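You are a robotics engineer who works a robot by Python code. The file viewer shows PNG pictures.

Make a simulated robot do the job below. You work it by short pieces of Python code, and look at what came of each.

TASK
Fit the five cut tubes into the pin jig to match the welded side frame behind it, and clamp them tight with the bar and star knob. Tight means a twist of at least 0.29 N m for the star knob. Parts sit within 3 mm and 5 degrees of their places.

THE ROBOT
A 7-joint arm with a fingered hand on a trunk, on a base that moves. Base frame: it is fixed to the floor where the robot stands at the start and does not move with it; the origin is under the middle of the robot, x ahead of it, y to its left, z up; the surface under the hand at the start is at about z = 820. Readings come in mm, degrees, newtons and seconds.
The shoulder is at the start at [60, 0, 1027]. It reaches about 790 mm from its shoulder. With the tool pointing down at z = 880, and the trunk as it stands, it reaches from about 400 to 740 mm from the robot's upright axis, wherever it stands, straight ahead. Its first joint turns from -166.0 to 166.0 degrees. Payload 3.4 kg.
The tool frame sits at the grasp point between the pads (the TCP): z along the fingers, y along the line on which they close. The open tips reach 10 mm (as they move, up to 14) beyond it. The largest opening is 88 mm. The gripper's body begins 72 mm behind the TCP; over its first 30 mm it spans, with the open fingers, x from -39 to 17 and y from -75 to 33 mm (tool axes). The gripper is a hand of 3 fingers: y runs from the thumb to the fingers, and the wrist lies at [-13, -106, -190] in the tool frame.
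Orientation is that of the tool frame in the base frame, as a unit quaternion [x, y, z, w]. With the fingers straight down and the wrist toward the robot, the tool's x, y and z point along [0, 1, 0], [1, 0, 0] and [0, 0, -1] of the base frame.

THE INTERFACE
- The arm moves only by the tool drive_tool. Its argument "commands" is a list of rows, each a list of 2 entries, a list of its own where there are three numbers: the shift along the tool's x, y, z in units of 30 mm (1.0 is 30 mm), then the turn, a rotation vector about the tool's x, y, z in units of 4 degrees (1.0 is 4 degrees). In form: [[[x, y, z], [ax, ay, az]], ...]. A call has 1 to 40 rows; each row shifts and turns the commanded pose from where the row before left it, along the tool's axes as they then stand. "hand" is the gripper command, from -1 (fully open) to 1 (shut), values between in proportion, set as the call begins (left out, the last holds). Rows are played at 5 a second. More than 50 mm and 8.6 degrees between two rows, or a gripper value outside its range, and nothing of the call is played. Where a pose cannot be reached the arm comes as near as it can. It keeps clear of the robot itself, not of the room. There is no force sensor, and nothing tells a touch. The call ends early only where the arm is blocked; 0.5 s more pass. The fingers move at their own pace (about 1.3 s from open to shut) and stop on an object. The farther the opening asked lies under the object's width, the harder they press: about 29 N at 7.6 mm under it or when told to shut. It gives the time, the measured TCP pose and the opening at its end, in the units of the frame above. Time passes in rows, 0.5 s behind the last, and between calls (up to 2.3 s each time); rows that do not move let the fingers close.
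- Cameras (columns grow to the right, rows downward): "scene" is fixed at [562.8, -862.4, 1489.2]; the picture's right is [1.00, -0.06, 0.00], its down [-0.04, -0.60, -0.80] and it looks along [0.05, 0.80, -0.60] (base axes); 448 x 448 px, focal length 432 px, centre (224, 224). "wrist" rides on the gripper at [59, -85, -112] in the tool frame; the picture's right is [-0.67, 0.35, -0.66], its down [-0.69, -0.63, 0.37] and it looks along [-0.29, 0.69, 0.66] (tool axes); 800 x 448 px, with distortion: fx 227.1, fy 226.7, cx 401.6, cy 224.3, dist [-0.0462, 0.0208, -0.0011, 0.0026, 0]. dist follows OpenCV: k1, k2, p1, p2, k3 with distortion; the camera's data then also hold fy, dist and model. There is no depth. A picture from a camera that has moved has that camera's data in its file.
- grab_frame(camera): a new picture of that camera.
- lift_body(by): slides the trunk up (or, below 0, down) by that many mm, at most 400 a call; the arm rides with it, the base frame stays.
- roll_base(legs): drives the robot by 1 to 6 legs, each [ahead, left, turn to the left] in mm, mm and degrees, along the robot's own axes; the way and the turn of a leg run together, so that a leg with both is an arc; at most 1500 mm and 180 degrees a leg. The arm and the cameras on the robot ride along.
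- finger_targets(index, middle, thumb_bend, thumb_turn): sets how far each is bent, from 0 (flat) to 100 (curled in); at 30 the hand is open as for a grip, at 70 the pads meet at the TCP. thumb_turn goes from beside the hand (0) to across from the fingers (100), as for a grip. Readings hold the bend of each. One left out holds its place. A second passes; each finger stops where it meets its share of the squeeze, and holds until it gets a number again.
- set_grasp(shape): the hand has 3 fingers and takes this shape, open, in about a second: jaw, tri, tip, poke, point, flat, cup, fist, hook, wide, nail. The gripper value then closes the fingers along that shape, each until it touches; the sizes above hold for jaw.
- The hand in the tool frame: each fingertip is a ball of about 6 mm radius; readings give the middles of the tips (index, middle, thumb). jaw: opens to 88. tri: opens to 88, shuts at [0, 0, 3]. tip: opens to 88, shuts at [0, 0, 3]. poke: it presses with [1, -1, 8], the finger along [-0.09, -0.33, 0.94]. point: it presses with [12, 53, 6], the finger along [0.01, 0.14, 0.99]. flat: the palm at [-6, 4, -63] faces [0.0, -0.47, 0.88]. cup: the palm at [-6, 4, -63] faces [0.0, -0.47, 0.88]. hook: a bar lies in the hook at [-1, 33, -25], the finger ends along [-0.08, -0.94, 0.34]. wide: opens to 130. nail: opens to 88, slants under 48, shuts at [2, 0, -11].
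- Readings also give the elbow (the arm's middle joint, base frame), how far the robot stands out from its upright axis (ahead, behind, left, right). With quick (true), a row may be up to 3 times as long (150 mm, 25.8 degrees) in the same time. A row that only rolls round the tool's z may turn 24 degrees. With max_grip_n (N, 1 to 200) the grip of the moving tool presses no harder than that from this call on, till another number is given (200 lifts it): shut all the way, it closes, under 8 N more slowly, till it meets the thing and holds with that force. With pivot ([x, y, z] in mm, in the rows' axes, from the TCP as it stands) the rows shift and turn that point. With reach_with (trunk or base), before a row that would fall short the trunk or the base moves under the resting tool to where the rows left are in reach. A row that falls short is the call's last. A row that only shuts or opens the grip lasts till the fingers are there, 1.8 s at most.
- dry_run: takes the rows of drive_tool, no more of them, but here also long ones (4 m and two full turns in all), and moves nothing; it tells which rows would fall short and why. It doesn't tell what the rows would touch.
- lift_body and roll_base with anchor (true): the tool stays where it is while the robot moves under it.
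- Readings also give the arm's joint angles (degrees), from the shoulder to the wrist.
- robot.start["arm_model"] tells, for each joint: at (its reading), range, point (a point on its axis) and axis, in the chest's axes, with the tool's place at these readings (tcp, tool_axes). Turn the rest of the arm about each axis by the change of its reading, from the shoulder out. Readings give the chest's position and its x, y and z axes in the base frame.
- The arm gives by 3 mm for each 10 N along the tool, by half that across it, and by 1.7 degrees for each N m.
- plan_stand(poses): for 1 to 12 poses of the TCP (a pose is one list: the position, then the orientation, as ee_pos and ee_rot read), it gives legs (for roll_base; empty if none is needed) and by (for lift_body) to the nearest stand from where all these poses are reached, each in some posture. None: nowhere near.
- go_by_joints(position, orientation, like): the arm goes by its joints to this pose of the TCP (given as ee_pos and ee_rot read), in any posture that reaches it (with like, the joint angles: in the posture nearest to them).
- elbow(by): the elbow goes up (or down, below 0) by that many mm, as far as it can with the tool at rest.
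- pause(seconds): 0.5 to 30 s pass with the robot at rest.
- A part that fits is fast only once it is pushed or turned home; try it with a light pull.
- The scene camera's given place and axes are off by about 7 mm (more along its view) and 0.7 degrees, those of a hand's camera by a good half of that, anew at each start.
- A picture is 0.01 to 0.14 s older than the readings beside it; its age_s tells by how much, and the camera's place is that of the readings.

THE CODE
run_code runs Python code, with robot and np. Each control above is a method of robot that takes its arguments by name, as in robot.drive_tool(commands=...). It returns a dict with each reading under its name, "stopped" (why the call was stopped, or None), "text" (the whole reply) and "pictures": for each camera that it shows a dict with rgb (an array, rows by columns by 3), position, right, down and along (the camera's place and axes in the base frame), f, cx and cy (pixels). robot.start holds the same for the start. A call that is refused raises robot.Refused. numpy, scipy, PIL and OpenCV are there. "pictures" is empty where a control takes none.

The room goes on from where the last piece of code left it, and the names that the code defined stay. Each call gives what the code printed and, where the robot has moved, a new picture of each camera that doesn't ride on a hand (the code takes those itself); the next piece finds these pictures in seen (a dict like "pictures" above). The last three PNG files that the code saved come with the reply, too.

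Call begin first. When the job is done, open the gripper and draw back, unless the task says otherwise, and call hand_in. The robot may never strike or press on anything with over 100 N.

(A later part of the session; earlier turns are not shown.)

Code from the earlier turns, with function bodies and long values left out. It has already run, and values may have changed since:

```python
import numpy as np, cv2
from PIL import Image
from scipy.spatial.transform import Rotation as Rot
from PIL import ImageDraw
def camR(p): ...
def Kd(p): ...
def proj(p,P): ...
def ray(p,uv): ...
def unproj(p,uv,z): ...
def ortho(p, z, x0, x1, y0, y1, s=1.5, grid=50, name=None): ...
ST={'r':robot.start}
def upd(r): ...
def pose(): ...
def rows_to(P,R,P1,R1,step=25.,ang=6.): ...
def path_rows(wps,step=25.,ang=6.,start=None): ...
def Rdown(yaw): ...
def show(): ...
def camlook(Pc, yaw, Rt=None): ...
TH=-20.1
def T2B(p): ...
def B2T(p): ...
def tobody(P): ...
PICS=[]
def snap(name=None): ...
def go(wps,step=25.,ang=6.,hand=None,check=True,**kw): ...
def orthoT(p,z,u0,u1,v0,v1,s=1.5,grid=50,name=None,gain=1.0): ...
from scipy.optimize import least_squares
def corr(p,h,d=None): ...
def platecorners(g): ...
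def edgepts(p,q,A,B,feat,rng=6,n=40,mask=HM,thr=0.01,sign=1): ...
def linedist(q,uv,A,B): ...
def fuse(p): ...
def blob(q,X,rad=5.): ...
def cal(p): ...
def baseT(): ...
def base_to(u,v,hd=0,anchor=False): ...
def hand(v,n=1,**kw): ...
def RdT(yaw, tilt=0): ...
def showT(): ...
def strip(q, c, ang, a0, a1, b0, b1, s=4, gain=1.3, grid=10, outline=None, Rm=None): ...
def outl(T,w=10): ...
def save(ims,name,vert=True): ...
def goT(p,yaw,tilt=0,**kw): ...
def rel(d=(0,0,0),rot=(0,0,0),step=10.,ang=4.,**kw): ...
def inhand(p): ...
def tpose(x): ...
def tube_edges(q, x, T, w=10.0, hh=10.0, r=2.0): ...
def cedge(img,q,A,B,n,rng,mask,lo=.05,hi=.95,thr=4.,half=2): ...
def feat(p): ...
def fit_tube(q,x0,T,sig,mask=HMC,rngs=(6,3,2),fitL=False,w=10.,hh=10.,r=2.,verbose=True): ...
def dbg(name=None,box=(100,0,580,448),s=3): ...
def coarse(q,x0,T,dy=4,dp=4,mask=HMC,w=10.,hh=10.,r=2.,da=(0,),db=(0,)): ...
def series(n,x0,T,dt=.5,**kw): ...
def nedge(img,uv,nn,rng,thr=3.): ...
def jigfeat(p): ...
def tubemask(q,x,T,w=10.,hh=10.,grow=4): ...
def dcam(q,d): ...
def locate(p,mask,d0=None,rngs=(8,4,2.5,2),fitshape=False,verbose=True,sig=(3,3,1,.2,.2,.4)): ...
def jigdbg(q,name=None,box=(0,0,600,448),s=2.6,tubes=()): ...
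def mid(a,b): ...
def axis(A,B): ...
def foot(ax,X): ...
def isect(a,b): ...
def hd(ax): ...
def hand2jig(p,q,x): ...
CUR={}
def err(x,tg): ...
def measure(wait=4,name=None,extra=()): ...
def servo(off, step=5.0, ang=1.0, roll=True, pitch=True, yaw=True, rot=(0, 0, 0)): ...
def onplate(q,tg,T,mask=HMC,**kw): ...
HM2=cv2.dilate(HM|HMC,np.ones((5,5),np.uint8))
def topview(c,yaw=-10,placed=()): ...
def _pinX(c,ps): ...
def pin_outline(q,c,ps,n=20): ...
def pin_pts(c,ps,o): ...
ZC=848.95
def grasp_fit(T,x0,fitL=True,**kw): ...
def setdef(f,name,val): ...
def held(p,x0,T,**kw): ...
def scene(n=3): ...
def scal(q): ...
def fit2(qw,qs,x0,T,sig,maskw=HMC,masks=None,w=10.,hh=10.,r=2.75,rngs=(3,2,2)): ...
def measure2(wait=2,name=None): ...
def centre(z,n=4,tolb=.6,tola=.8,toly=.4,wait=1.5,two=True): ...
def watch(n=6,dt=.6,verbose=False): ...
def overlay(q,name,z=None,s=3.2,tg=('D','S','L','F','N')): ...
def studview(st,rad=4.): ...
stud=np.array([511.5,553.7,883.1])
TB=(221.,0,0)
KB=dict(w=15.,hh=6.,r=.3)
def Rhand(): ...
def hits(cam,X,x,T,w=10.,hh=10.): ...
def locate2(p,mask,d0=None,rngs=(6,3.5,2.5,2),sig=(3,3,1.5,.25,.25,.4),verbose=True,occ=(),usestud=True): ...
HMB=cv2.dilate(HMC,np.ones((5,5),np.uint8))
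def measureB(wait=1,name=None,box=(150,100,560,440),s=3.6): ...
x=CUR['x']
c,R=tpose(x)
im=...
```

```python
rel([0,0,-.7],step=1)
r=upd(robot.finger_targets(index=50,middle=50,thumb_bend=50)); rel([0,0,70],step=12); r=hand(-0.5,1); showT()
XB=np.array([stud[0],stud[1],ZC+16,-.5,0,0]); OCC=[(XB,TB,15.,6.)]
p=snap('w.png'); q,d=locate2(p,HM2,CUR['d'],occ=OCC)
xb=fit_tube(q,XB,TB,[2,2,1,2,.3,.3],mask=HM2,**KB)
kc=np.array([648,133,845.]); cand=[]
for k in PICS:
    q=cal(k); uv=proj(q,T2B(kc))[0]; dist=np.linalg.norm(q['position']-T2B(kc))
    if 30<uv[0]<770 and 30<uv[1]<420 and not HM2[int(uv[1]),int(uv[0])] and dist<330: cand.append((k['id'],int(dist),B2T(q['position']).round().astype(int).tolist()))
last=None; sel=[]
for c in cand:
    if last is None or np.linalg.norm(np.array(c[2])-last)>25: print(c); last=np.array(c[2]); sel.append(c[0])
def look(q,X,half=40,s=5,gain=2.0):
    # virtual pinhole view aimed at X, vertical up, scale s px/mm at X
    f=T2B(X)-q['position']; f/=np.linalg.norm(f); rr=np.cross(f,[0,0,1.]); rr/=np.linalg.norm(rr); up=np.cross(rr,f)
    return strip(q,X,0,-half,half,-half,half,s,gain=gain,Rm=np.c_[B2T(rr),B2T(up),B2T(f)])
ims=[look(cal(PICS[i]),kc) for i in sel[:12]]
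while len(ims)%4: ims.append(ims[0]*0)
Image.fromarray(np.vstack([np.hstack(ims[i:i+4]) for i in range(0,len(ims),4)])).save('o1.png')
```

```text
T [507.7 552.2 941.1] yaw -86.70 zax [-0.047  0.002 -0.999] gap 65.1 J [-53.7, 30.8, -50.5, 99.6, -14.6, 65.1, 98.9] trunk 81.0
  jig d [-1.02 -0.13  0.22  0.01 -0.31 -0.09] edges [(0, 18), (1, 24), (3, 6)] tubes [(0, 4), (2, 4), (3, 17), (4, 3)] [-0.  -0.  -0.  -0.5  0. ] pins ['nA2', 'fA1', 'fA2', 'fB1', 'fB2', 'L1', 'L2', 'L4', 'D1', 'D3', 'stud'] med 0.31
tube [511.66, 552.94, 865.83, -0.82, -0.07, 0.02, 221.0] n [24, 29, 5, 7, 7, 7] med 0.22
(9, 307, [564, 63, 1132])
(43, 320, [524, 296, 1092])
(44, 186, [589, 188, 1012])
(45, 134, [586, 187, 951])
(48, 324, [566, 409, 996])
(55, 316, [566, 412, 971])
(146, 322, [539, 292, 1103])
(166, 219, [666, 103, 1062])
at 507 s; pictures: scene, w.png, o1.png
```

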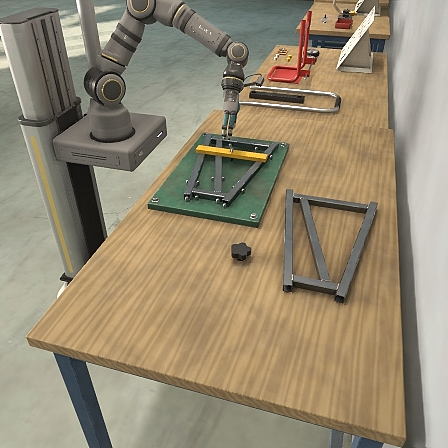

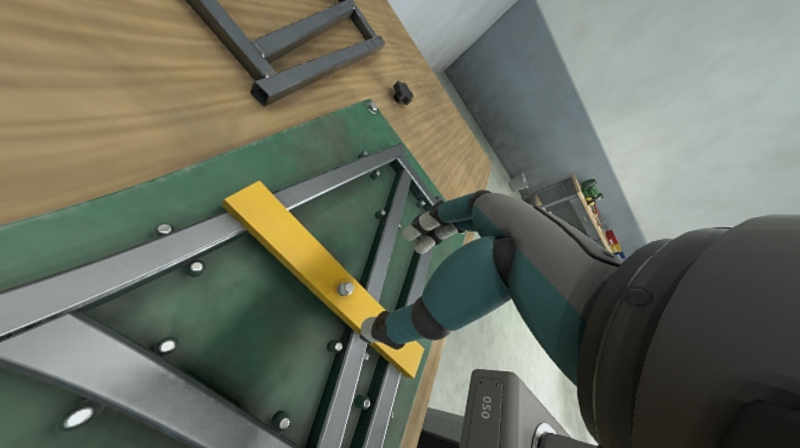

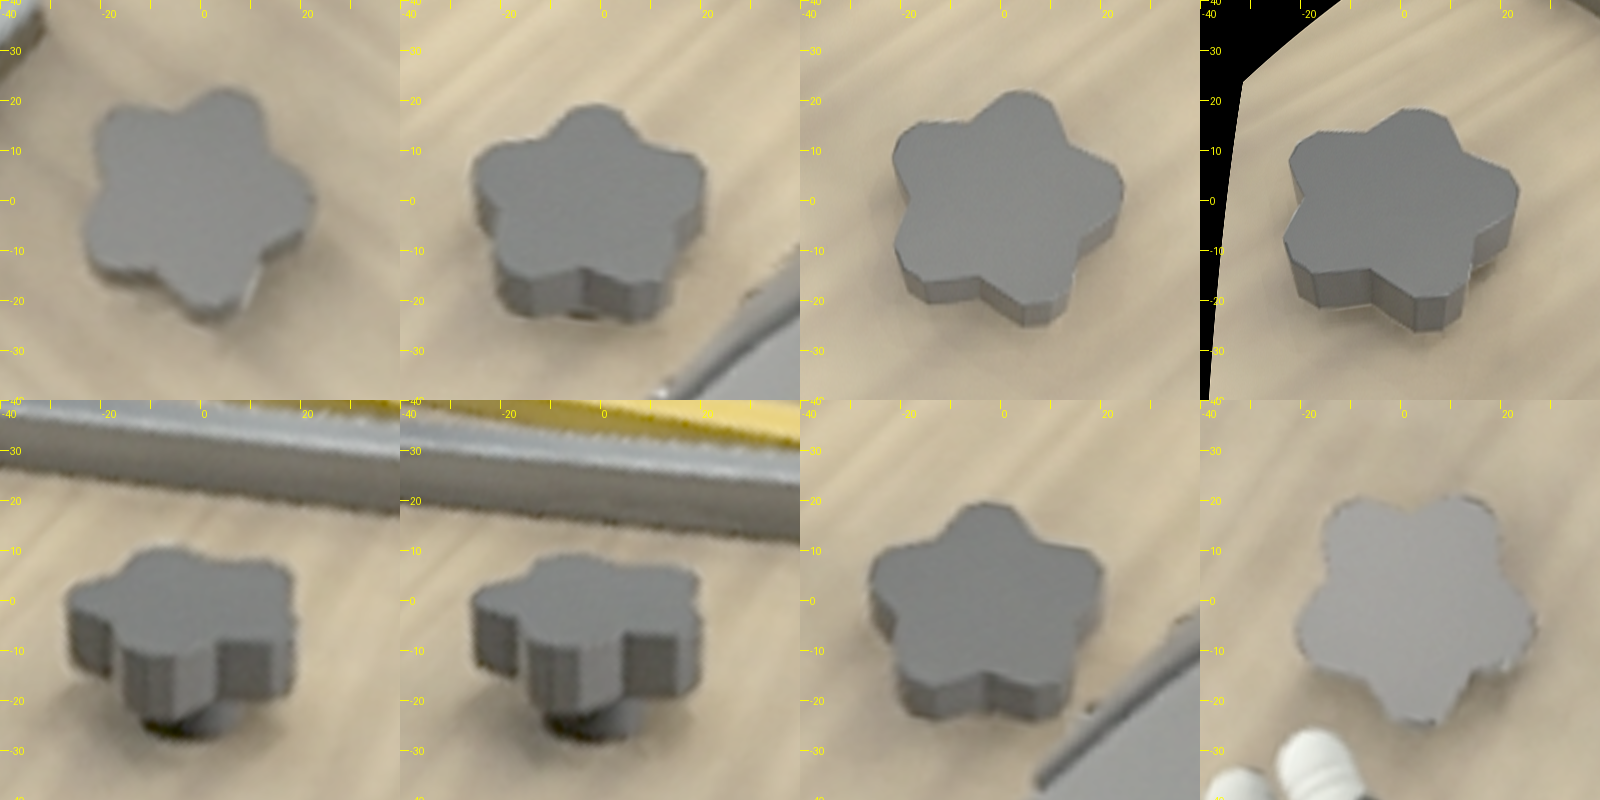

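```python
def starpts(ks,nf=3,na=5):
    R0,rho,rv=ks[:3]; c=np.array([R0-rho,0]); v=rv*np.array([np.cos(np.pi/5),np.sin(np.pi/5)])
    dv=v-c; an=np.arctan2(dv[1],dv[0])-np.arccos(min(1,rho/np.linalg.norm(dv)))
    t=c+rho*np.array([np.cos(an),np.sin(an)]); m=np.array([1,-1])
    fl=[v+(t-v)*k/nf for k in range(nf)]
    half=[f*m for f in fl]+[c+rho*np.array([np.cos(a),np.sin(a)]) for a in np.linspace(-an,an,na)]+fl[:0:-1]
    half=np.array(half)
    return np.vstack([half@np.array([[np.cos(a),np.sin(a)],[-np.sin(a),np.cos(a)]]) for a in np.arange(5)*2*np.pi/5])
def knob_loops(x,ks):
    # x: top centre u,v,z, yaw of a lobe, tilt about u, tilt about v ; ks: R0,rho,rv,head,height,hub r
    R=Rot.from_rotvec(np.radians([x[4],x[5],0])).as_matrix()@Rot.from_euler('z',x[3],degrees=True).as_matrix(); P=starpts(ks)
    t=np.linspace(0,2*np.pi,30,endpoint=False); H=ks[5]*np.c_[np.cos(t),np.sin(t)]
    L=[np.c_[P,np.zeros(len(P))],np.c_[P,np.full(len(P),-ks[3])],np.c_[H,np.full(30,-ks[3])],np.c_[H,np.full(30,-ks[4])]]
    return [T2B(np.array(x[:3])+l@R.T) for l in L]
def knob_mask(q,x,ks,S=3):
    m=np.zeros((448*S,800*S),np.uint8); U=[np.round((proj(q,l)+.5)*S*4-2).astype(np.int32) for l in knob_loops(x,ks)]
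    for a,b in((U[0],U[1]),(U[2],U[3])):
        cv2.fillPoly(m,[a],1,shift=2); cv2.fillPoly(m,[b],1,shift=2)
        for i in range(len(a)): cv2.fillConvexPoly(m,np.array([a[i-1],a[i],b[i],b[i-1]]),1,shift=2)
    return m
def knob_obs(q,x,ks,mask,rng,thr=5):
    m=knob_mask(q,x,ks); img=feat(q); out=[]
    for li,l in enumerate(knob_loops(x,ks)):
        if li==2: continue
        uv=proj(q,l); tg=np.roll(uv,-1,0)-np.roll(uv,1,0); tg/=np.linalg.norm(tg,axis=1,keepdims=True)+1e-9
        nn=np.c_[tg[:,1],-tg[:,0]]
        area=np.sum(uv[:,0]*np.roll(uv[:,1],-1)-uv[:,1]*np.roll(uv[:,0],-1))
        if area<0: nn=-nn
        ok=(uv[:,0]>6)&(uv[:,0]<793)&(uv[:,1]>6)&(uv[:,1]<441)
        for o in (1.,2.5):
            ij=np.clip(np.round((uv+nn*o+.5)*3-.5).astype(int),0,[2399,1343]); ok&=m[ij[:,1],ij[:,0]]==0
        if mask is not None:
            ij=np.clip(uv.round().astype(int),0,[799,447]); ok&=mask[ij[:,1],ij[:,0]]==0
        if li<2: ok[::10]=False
        e,k2=nedge(img,uv,nn,rng,thr); ok&=k2; out.append((li,ok,e,nn))
    return out
def knob_res(q,x,ks,obs):
    L=knob_loops(x,ks); return np.concatenate([((proj(q,L[li])-e)*nn).sum(1)[ok] for li,ok,e,nn in obs])/.5
def knob_dbg(q,x,ks,half=55,s=6,gain=1.8,obs=None):
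    c=proj(q,T2B(np.array(x[:3])-[0,0,8]))[0].round().astype(int); x0,y0=c-half
    M=np.array([[s,0,(.5-x0)*s-.5],[0,s,(.5-y0)*s-.5]],float)
    im=cv2.warpAffine((255*(q['rgb']/255.)**(1/gain)).astype(np.uint8),M,(2*half*s,2*half*s),flags=cv2.INTER_CUBIC)
    for li,l in enumerate(knob_loops(x,ks)):
        if li!=2: cv2.polylines(im,[np.round((proj(q,l)*s+M[:,2])*16).astype(np.int32)],True,[(255,0,0),(255,160,0),0,(0,255,255)][li],1,cv2.LINE_AA,4)
    if obs:
        for li,ok,e,nn in obs:
            for u in e[ok]: cv2.circle(im,tuple(np.round((u*s+M[:,2])*16).astype(int)),28,(0,255,0),-1,cv2.LINE_AA,4)
    return im
ids=[44,45,48,55,166,146]; QK=[cal(PICS[i]) for i in ids]
KS=np.array([25,7.,17.3,14,25,11.]); xk=np.array([646.5,135.,845.9,86,0,0]); dk=np.zeros((len(ids),3))
for rng in (5,3,2,2):
    OB=[knob_obs(q,xk+np.r_[d_,0,0,0],KS,HM2,rng) for q,d_ in zip(QK,dk)]
    def res(y):
        x=np.r_[y[:4],0,0]; ks=y[4:10]; D_=y[10:].reshape(-1,3)
        r=np.concatenate([knob_res(q,x+np.r_[d_,0,0,0],ks,o) for q,d_,o in zip(QK,D_,OB)])
        return np.r_[np.sign(r)*np.sqrt(2*(np.sqrt(1+r*r)-1)),(D_/[1.5,1.5,.7]).ravel(),(ks-[25,7,17.3,14,25,11])/2,(y[2]-ks[4]-820.6)/.5]
    y=least_squares(res,np.r_[xk[:4],KS,dk.ravel()]).x; xk=np.r_[y[:4],0,0]; KS=y[4:10]; dk=y[10:].reshape(-1,3)
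print(xk.round(2),KS.round(2),dk.round(1).tolist())
ims=[knob_dbg(q,xk+np.r_[d_,0,0,0],KS,half=(65 if i<2 else 33),s=(4 if i<2 else 8),obs=o)[:520,:520] for i,(q,d_,o) in enumerate(zip(QK,dk,OB))]
Image.fromarray(np.vstack([np.hstack(ims[:3]),np.hstack(ims[3:])])).save('o1.png')
```

```text
[649.14 134.52 847.24  87.63   0.     0.  ] [24.68  7.73 18.02 13.09 27.29 10.85] [[-0.9, -2.0, -0.3], [-0.4, -0.9, -0.4], [0.1, 1.4, -0.4], [-0.6, 0.9, -0.7], [1.2, -0.3, 0.1], [0.7, 0.9, 0.4]]
at 507 s; pictures: o1.png
```

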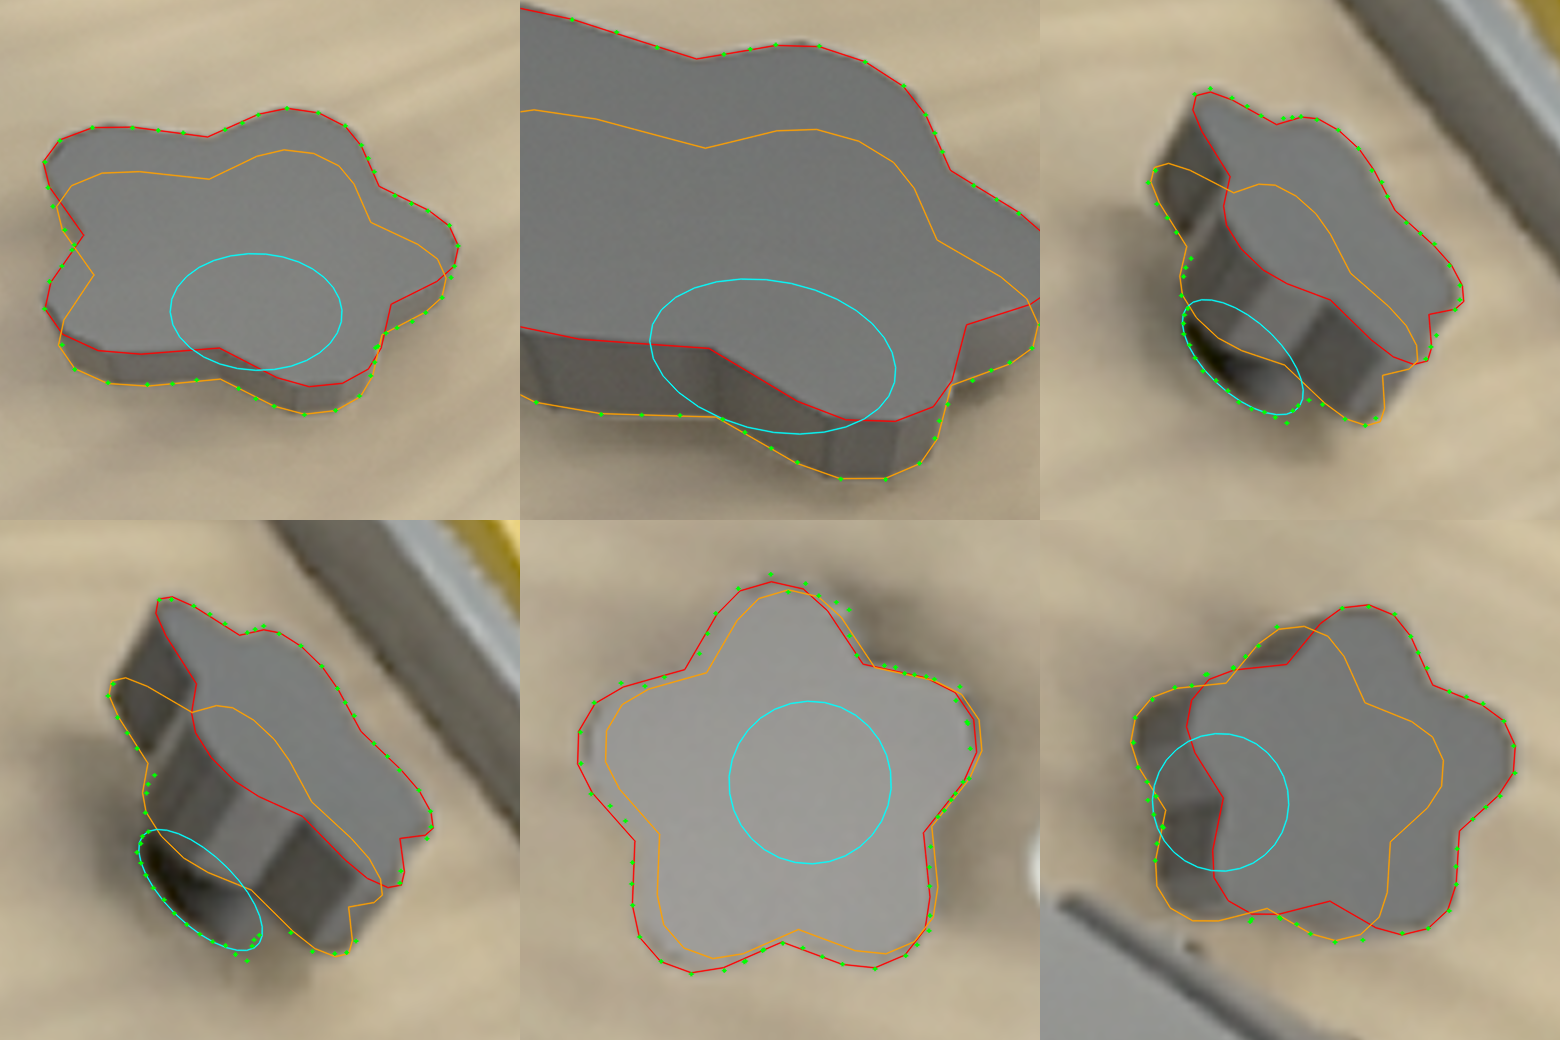

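```python
KS=np.array([24.7,7.7,18.0,13.3,26.6,10.9])
rel([0,0,20],step=20)
upd(robot.lift_body(by=ST['r']['trunk travel left (down, up)'][1]-1))
base_to(40,200)
go([(T2B([600,160,1000]),RdT(-30)),(T2B([649,134.5,930]),RdT(17.6)),(T2B([649,134.5,875]),RdT(17.6))],ang=7,hand=-0.55); showT()
HMO=np.zeros((448,800),np.uint8)
cv2.fillPoly(HMO,[np.array([(356,345),(358,318),(385,305),(412,292),(428,262),(408,256),(398,232),(415,212),(468,183),(510,186),(625,250),(650,228),(800,205),(800,448),(585,448),(570,392),(503,312),(440,342),(395,350)])],1)
def fit_knob(q,x0,sig,mask,rngs=(5,3,2,2),verbose=True,thr=5):
    x0=np.array(x0,float); x=x0.copy()
    for rng in rngs:
        ob=knob_obs(q,x,KS,mask,rng,thr)
        def res(y):
            r=knob_res(q,y,KS,ob); return np.r_[np.sign(r)*(np.sqrt(2*(np.sqrt(1+r*r)-1)) if rng>3 else np.sqrt(np.log1p(r*r))),(y-x0)/sig]
        x=least_squares(res,x).x
    ST['kob']=ob
    if verbose: print('knob',x.round(2).tolist(),[int(o[1].sum()) for o in ob],'med %.2f'%(np.median(np.abs(knob_res(q,x,KS,ob)))*.5))
    return x
p=snap('w.png'); x=fit_knob(cal(p),[649,134.5,847.3,15.6,0,0],[3,3,1.5,3,.05,.05],HMO)
xh=fit_knob(inhand(p),[0,0,-28.5,88,0,0],[3,3,2,3,.3,.3],HMO)
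Image.fromarray(knob_dbg(inhand(p),xh,KS,70,7,obs=ST['kob'])).save('o1.png')
```

```text
base [ 44.2 204.1  -0.4]
T [648.7 134.8 872. ] yaw 17.42 zax [-0.004 -0.    -1.   ] gap 67.9 J [35.5, 54.6, 30.3, 84.9, -4.1, 15.0, -37.5] trunk 1.0
knob [650.74, 134.33, 846.4, 16.16, -0.0, 0.0] [23, 17, 0] med 0.19
knob [0.87, 3.03, -25.76, 88.36, -0.02, -0.03] [23, 17, 0] med 0.20
at 516 s; pictures: scene, w.png, o1.png
```

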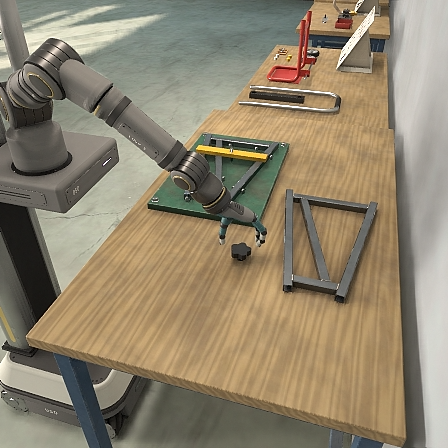

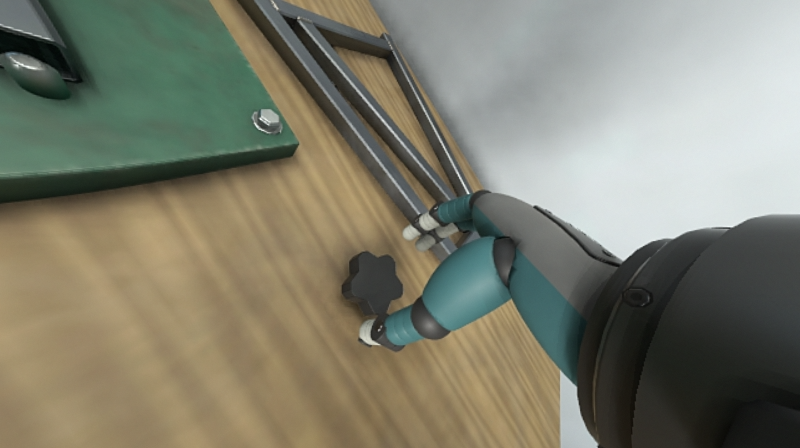

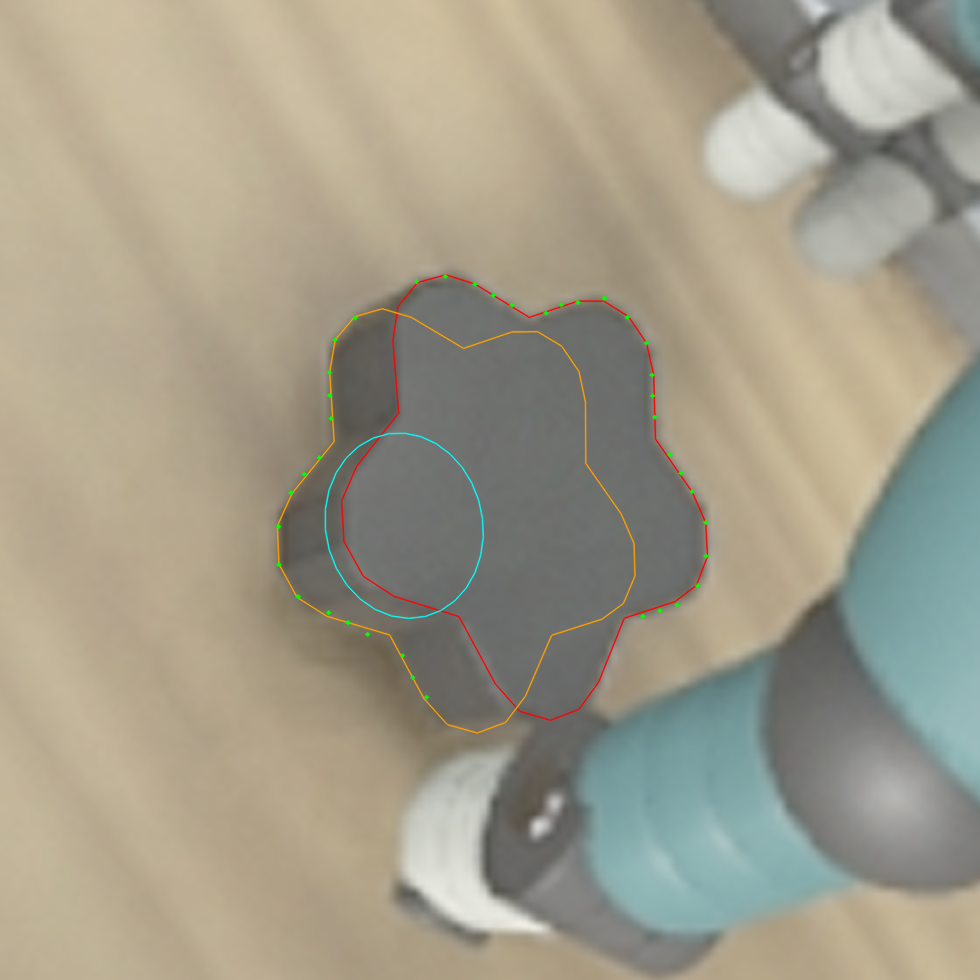

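```python
rel(Rhand()@[xh[0]-.7,xh[1],xh[2]+3.8],step=4); showT()
p=snap(); xh=fit_knob(inhand(p),[.7,0,-3.8,88,0,0],[3,3,2,3,.3,.3],HMO); a1=knob_dbg(inhand(p),xh,KS,70,5,obs=ST['kob'])
if np.hypot(xh[0]-.7,xh[1])>1.3 or abs(xh[2]+3.8)>1.5:
    rel(Rhand()@[xh[0]-.7,xh[1],xh[2]+3.8],step=2); p=snap(); xh=fit_knob(inhand(p),[.7,0,-3.8,88,0,0],[3,3,2,3,.3,.3],HMO)
r=upd(robot.finger_targets(index=47,middle=47,thumb_bend=51)); print(r['bend'],r['fingertips'],r['finger_gap'])
r=upd(robot.finger_targets(index=53,middle=53,thumb_bend=58)); print(r['bend'],r['fingertips'],r['finger_gap'])
upd(robot.pause(seconds=.7)); p=snap(); pgK=p
xh=fit_knob(inhand(p),xh,[3,3,1,5,1,1],HMB); a2=knob_dbg(inhand(p),xh,KS,70,5,obs=ST['kob'])
save([a1,a2],'o1.png',False)
```

```text
T [652.2 135.  851.5] yaw 17.42 zax [-0.004 -0.    -1.   ] gap 67.9 J [34.4, 58.1, 29.5, 82.6, -4.6, 13.8, -37.9] trunk 1.0
knob [0.43, -1.53, -5.4, 88.32, -0.06, -0.01] [17, 16, 0] med 0.17
knob [0.39, -0.46, -2.87, 88.59, -0.02, 0.03] [14, 16, 0] med 0.18
[46.0, 47.0, 50.0, 99.0] [[4.7, 32.1, 2.0], [-9.8, 30.9, 3.1], [1.8, -28.3, 2.3]] 45.3
[54.0, 55.0, 54.0, 98.0] [[4.7, 22.8, 3.5], [-8.9, 22.8, 3.2], [2.3, -29.3, 3.0]] 37.6
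knob [0.75, -1.77, -2.64, 84.95, 0.16, 0.29] [5, 16, 0] med 0.11
at 521 s; pictures: scene, o1.png
```

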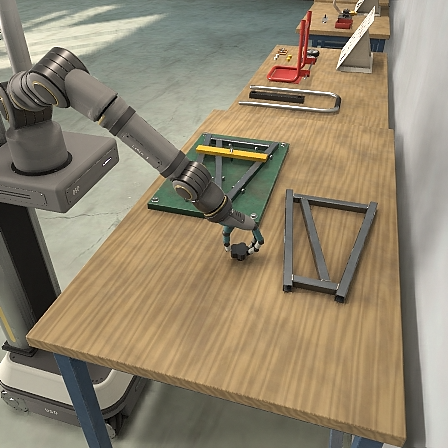

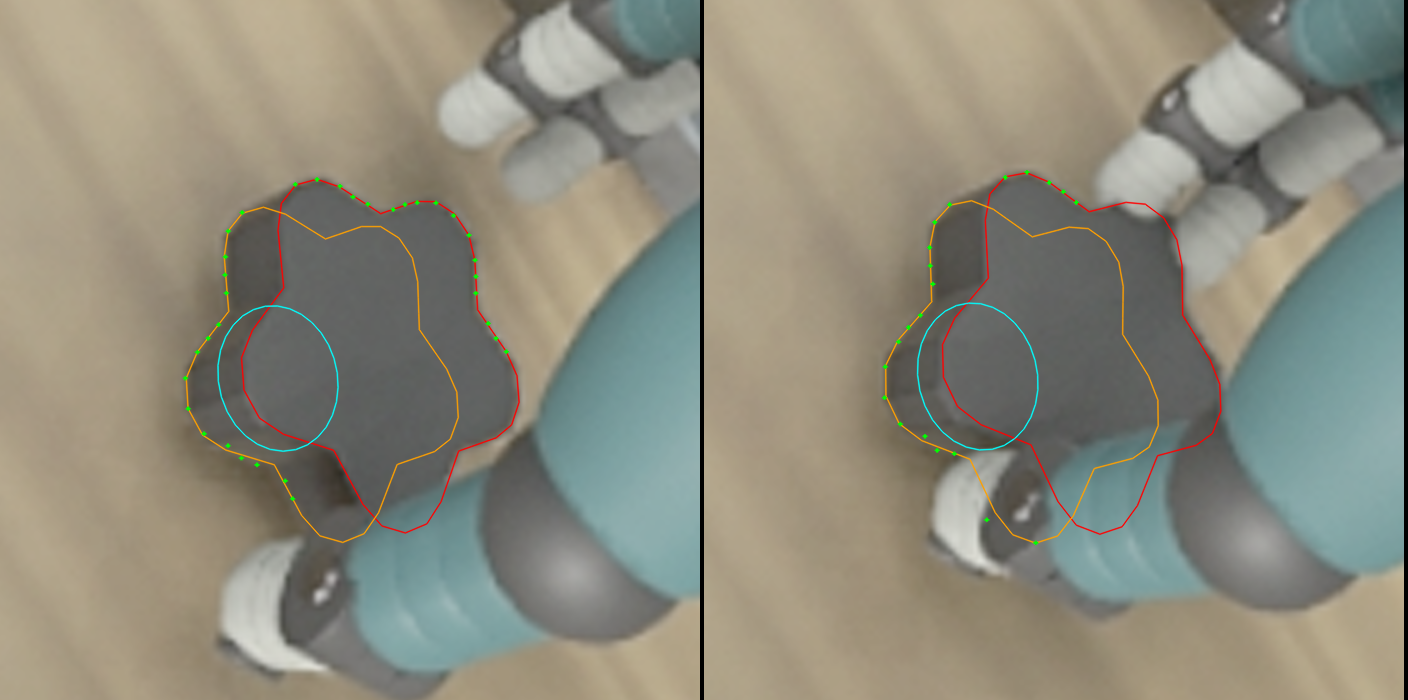

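```python
rel([0,0,25],step=5); r=upd(robot.pause(seconds=1.5)); print(r['bend'],r['fingertips'],r['finger_gap']); p=snap()
def crop(p,box=(340,210,460,340),s=7,gain=1.8,grid=10):
    x0,y0,x1,y1=box; im=Image.fromarray(cv2.resize((255*(p['rgb'][y0:y1,x0:x1]/255.)**(1/gain)).astype(np.uint8),None,fx=s,fy=s,interpolation=cv2.INTER_CUBIC)); d=ImageDraw.Draw(im,'RGBA')
    if grid:
        for x in range(x0,x1,grid): d.line([((x-x0+.5)*s,0),((x-x0+.5)*s,im.size[1])],fill=(0,255,255,50)); d.text(((x-x0)*s+4,0),str(x),fill=(255,255,0))
        for y in range(y0,y1,grid): d.line([(0,(y-y0+.5)*s),(im.size[0],(y-y0+.5)*s)],fill=(0,255,255,50)); d.text((0,(y-y0)*s+4),str(y),fill=(255,255,0))
    return np.array(im)
save([crop(pgK,s=6),crop(p,s=6)],'o1.png',False)
```

```text
[56.0, 57.0, 46.0, 98.0] [[6.0, 21.5, 2.2], [-8.5, 21.9, 2.3], [1.7, -30.1, 4.8]] 37.7
at 524 s; pictures: scene, o1.png
```

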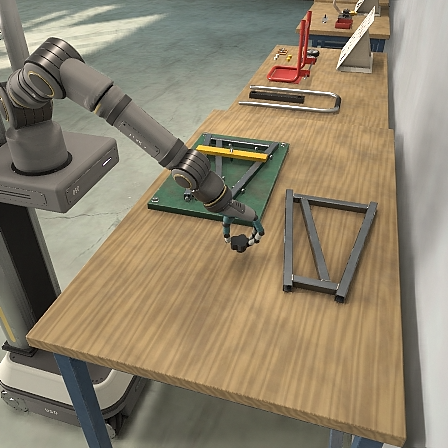

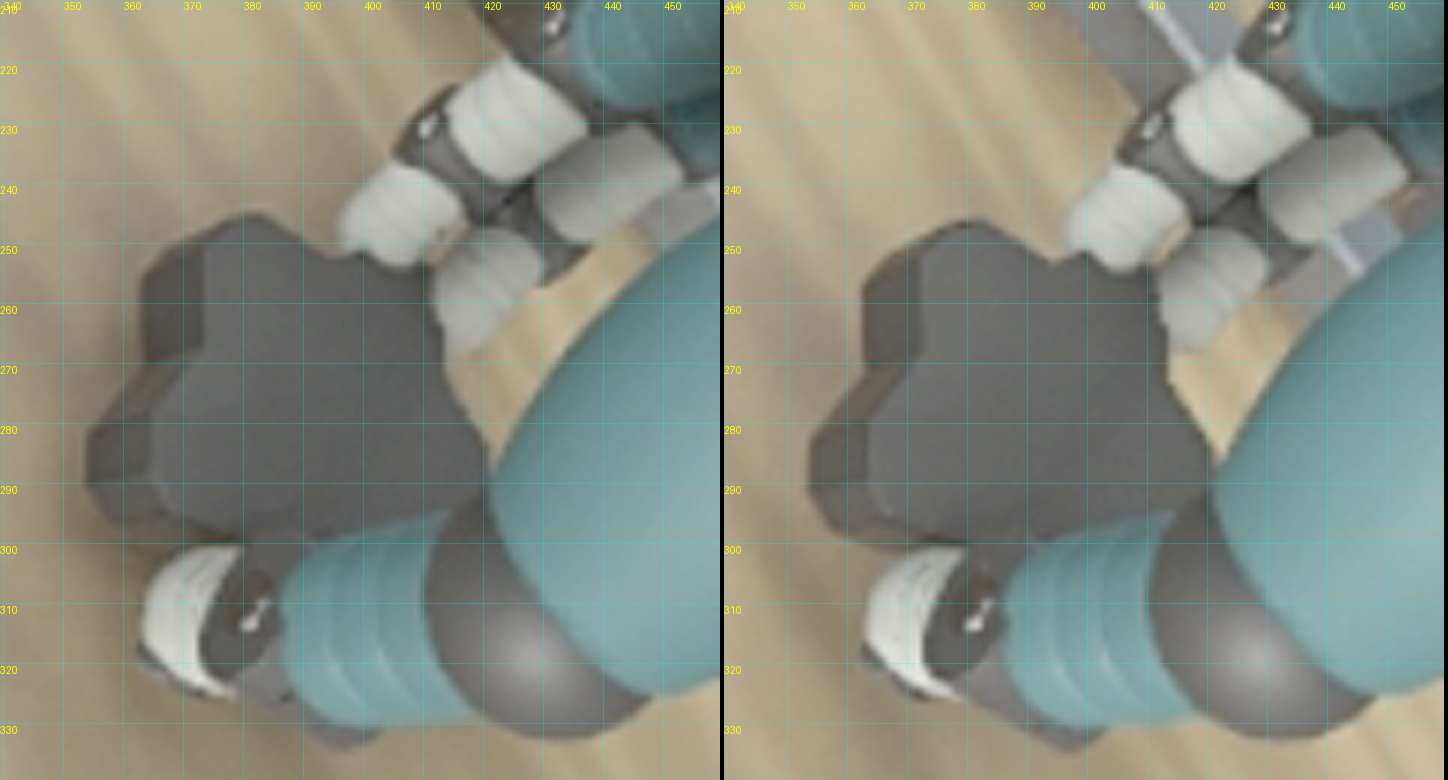

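```python
HMK=np.zeros((448,800),np.uint8)
cv2.fillPoly(HMK,[np.array([(359,322),(361,305),(367,298),(385,296),(412,291),(419,284),(424,268),(411,271),(409,257),(394,255),(393,243),(402,230),(420,208),(468,183),(510,186),(625,250),(650,228),(800,205),(800,448),(585,448),(570,392),(503,312),(440,337),(395,337)])],1)
x0k=fit_knob(inhand(pgK),[.7,-1.5,-3,85,0,0],[3,3,.7,5,.3,.3],HMK)
for i in range(3):
    r=upd(robot.pause(seconds=1.5)); print(r['bend'],r['fingertips'],r['finger_gap']); p=snap()
    xh=fit_knob(inhand(p),x0k,[1.5,1.5,.5,5,1.5,1.5],HMK,rngs=(3,2,2))
save([knob_dbg(inhand(p),xh,KS,60,6,obs=ST['kob']),crop(p,s=5)],'o1.png',False)
```

```text
knob [0.73, -1.32, -2.66, 86.19, 0.07, -0.07] [8, 11, 0] med 0.18
[56.0, 57.0, 46.0, 98.0] [[6.0, 21.5, 2.2], [-8.5, 21.9, 2.3], [1.7, -30.1, 4.8]] 37.7
knob [0.72, -2.23, -2.57, 86.16, 1.7, -1.46] [8, 12, 0] med 0.18
[56.0, 57.0, 46.0, 98.0] [[6.0, 21.5, 2.2], [-8.5, 21.9, 2.3], [1.7, -30.1, 4.8]] 37.7
knob [0.74, -2.11, -2.59, 86.16, 1.53, -1.37] [8, 12, 0] med 0.20
[56.0, 57.0, 46.0, 98.0] [[6.0, 21.5, 2.2], [-8.5, 21.9, 2.3], [1.7, -30.1, 4.8]] 37.7
knob [0.74, -2.13, -2.58, 86.23, 1.57, -1.39] [8, 12, 0] med 0.21
at 528 s; pictures: scene, o1.png
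```

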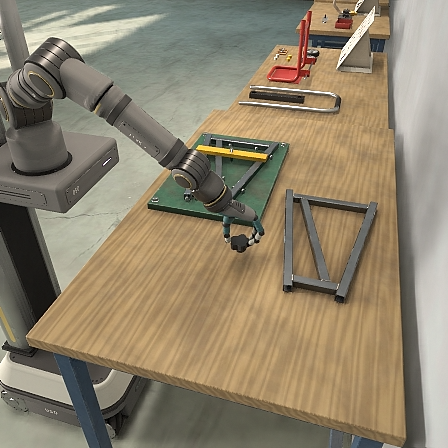

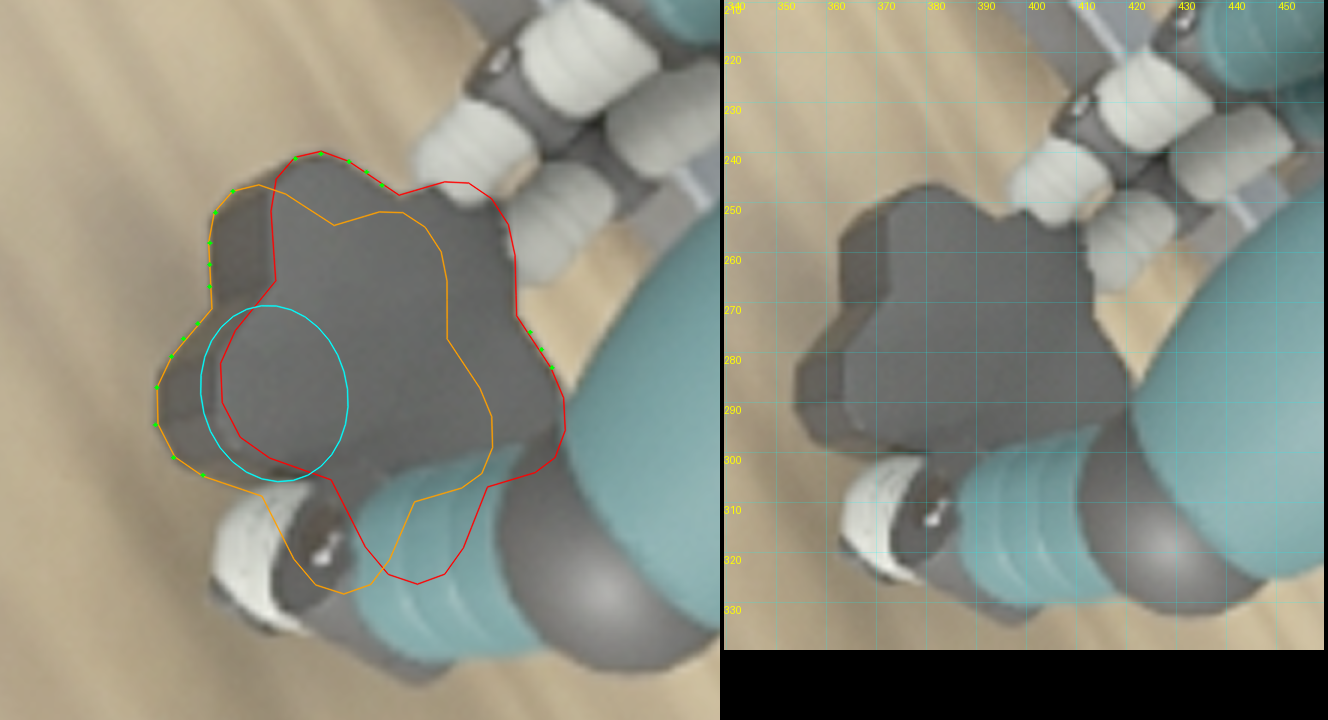

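```python
XKH=np.array([.74,-1.95,-2.6,86.2,1.1,-.9])
rel([0,0,85],step=12)
base_to(0,575)
upd(robot.lift_body(by=-140,anchor=True)); showT()
go([(T2B([540,520,960]),RdT(40)),(T2B([511.5,553.7,945]),RdT(108))],step=15,ang=5); showT()
def screw_wps(deg,dz,centre=None,d=(0,0),stepdeg=5.4):
    P,R=pose(); c=T2B(np.r_[stud[:2],0]) if centre is None else centre; n=int(np.ceil(abs(deg)/stepdeg-1e-6)); W=[]
    for k in range(1,n+1):
        Rz=Rot.from_euler('z',deg*k/n,degrees=True).as_matrix()
        W.append((c+Rz@(P-c)+[0,0,dz*k/n],Rz@R))
    return W
rows=path_rows(screw_wps(-216,0,pose()[0]*[1,1,0]),ang=8); print(len(rows),robot.dry_run(commands=rows)['text'])
```

```text
base [-5.60e+00  5.73e+02 -5.00e-01]
T [603.4 500.3 961.2] yaw 17.35 zax [-0.004 -0.    -1.   ] gap 24.2 J [36.3, 32.8, 33.8, 73.6, -0.2, 45.3, -29.9] trunk 141.0
T [511.9 554.1 944. ] yaw 108.04 zax [ 0.003  0.003 -1.   ] gap 24.3 J [37.5, 52.1, 53.4, 55.6, -3.3, 96.6, -103.2] trunk 141.0
40 every row is in reach
fingertips at the last pose, as now bent (base frame): [[661.0, 321.0, 940.0], [650.0, 330.0, 940.0], [684.0, 354.0, 941.0]]
at 540 s; pictures: scene
```

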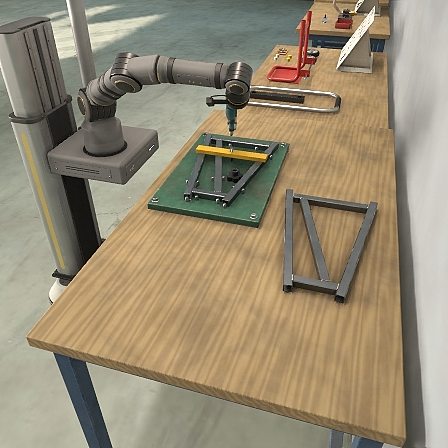

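```python
print(ST['r']['bend'],ST['r']['fingertips'])
sq=scene(3); Image.fromarray(cv2.resize(sq['rgb'][125:225,170:295],None,fx=10,fy=10,interpolation=cv2.INTER_CUBIC)).save('s.png')
goT([511,553,965],20,ang=7,hand=-0.55)
Pt,Rt=camlook(T2B([520,330,1110]),TH-15)
if go([(Pt,Rt)]) is None:
    base_to(30,450); go([(Pt,Rt)])
p=snap('w.png'); q,d=locate2(p,HMO,np.zeros(6),occ=OCC); CUR['d']=d; overlay(q,'o1.png'); qK1=q
```

```text
[53.0, 54.0, 61.0, 100.0] [[5.7, 24.8, 4.1], [-8.6, 24.2, 2.8], [2.9, -15.0, 1.9]]
DRY: would fall short: row 9, 10 (row 9: the arm is stretched; short by 10.0 mm and 3.0 degrees; no clear posture reaches the last pose from here; it does with the base 100.0 mm ahead and 0.0 to the left; it does with the tool turned by [-19.0, -21.0, -9.0] degrees about the base axes; with reach_with the robot looks for a place from which the rows are in reach)
fingertips at the last pose, as now bent (base frame): [[603.0, 128.0, 933.0], [594.0, 118.0, 929.0], [548.0, 149.0, 989.0]]
base [ 2.73e+01  4.49e+02 -1.00e-01]
  jig d [-0.38  1.17  1.2  -0.12 -0.32 -0.02] edges [(0, 7), (1, 28), (2, 29), (3, 30)] tubes [(0, 13), (0, 13), (2, 11), (3, 18), (4, 18)] [-0.1 -0.  -0.  -0.6  0.3] pins ['nA1', 'nA2', 'nB1', 'nB2', 'nS2', 'fA1', 'fA2', 'fB1', 'fB2', 'L2', 'L4', 'S1', 'S2', 'D3', 'D4', 'stud'] med 0.38
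at 547 s; pictures: scene, s.png, w.png, o1.png
```

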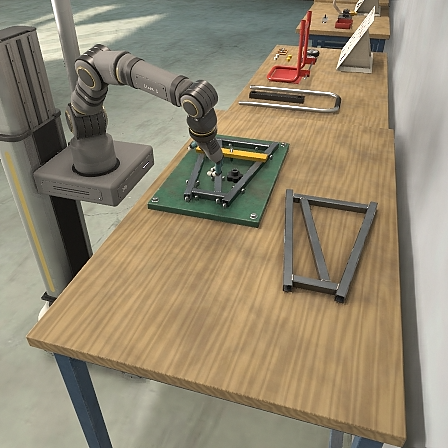

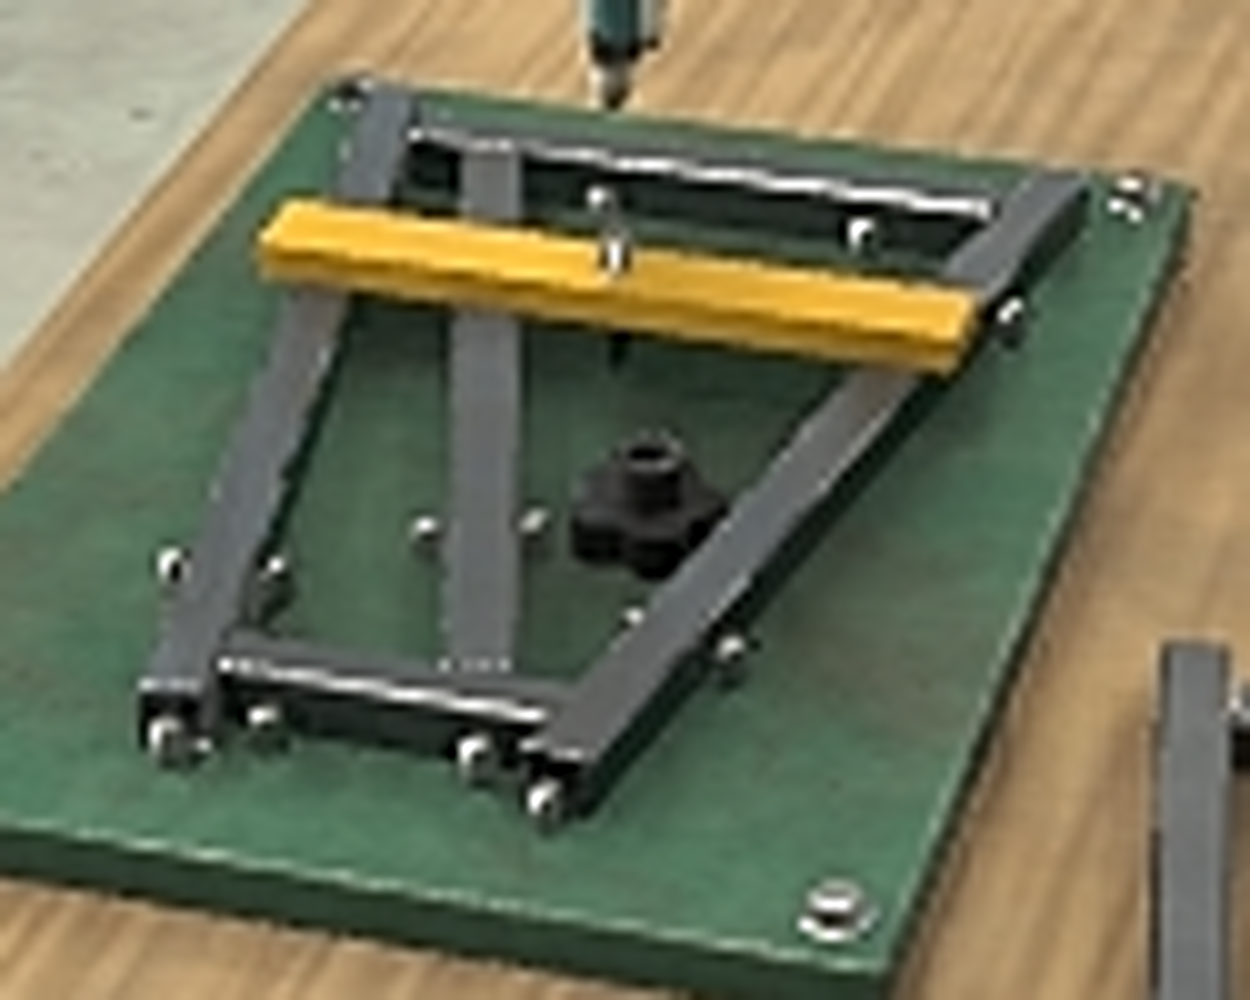

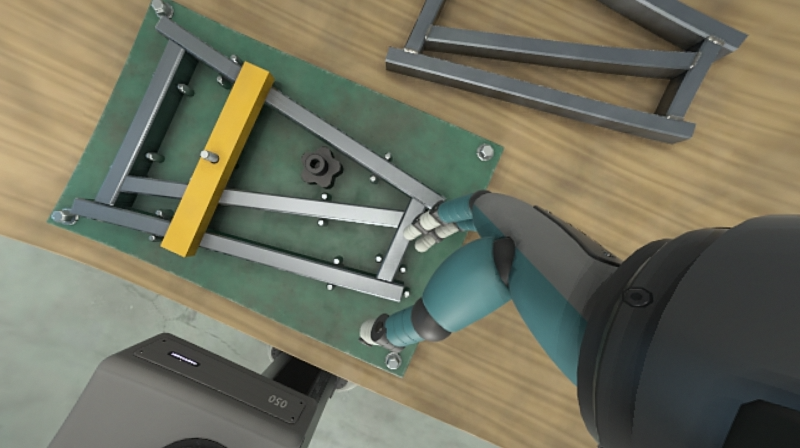

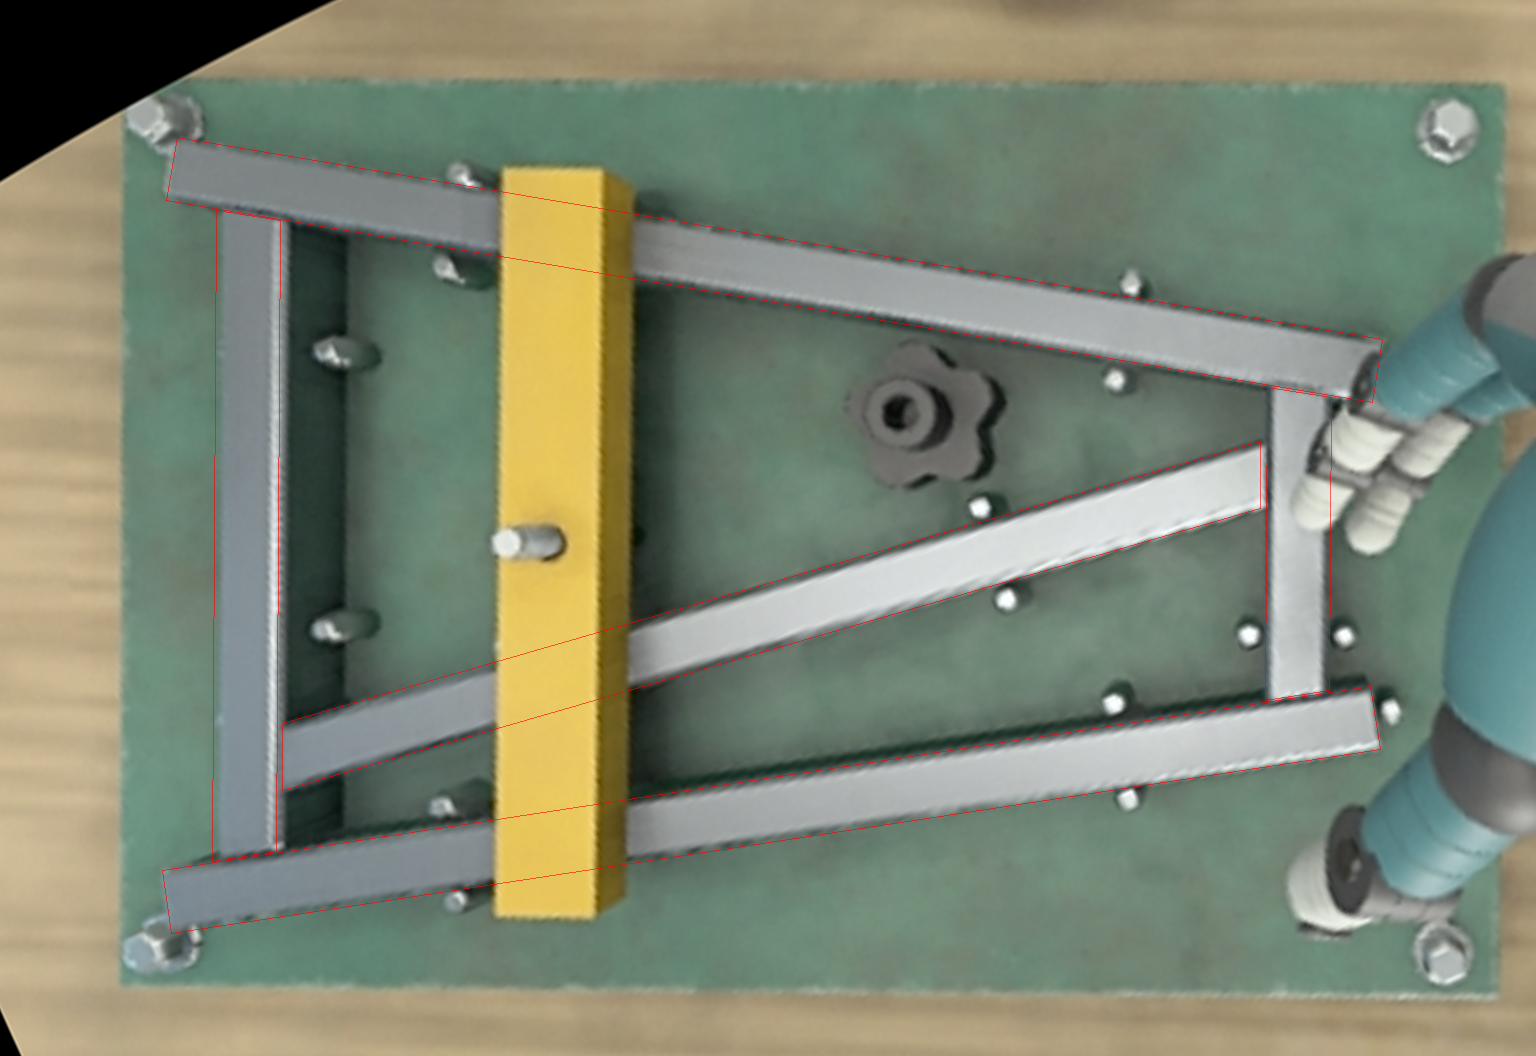

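```python
xu=fit_knob(qK1,[549.5,445,838.9,-11,180,0],[3,3,.1,6,.01,.01],HMO)
a1=knob_dbg(qK1,xu,KS,40,8,obs=ST['kob'])
go([(T2B([540,420,960]),RdT(-40)),(T2B([xu[0],xu[1],905]),RdT(-79))],ang=7,hand=0.0); showT()
p=snap('w.png'); q,d=locate2(p,HM2,CUR['d'],occ=OCC); CUR['d']=d
xu=fit_knob(q,xu,[2,2,.1,4,.01,.01],HM2); a2=knob_dbg(q,xu,KS,54,6,obs=ST['kob'])
save([a1,a2],'o1.png',False)
```

```text
knob [550.2, 450.75, 838.9, -7.59, 180.0, -0.0] [25, 27, 0] med 0.24
T [550.2 451.8 908. ] yaw -79.08 zax [ 0.002  0.001 -1.   ] gap 43.7 J [6.5, 28.1, 27.2, 88.9, -50.6, 78.1, 113.7] trunk 141.0
  jig d [-1.2   1.61  0.54  0.05 -0.36  0.09] edges [(0, 10), (1, 20), (3, 11)] tubes [(0, 3), (3, 11), (3, 13), (4, 5)] [-0.1  0.   0.  -0.1 -0.1] pins ['fB1', 'fB2'] med 0.13
knob [549.81, 450.07, 838.92, -6.51, 180.0, -0.0] [18, 14, 1] med 0.25
at 550 s; pictures: scene, w.png, o1.png
```

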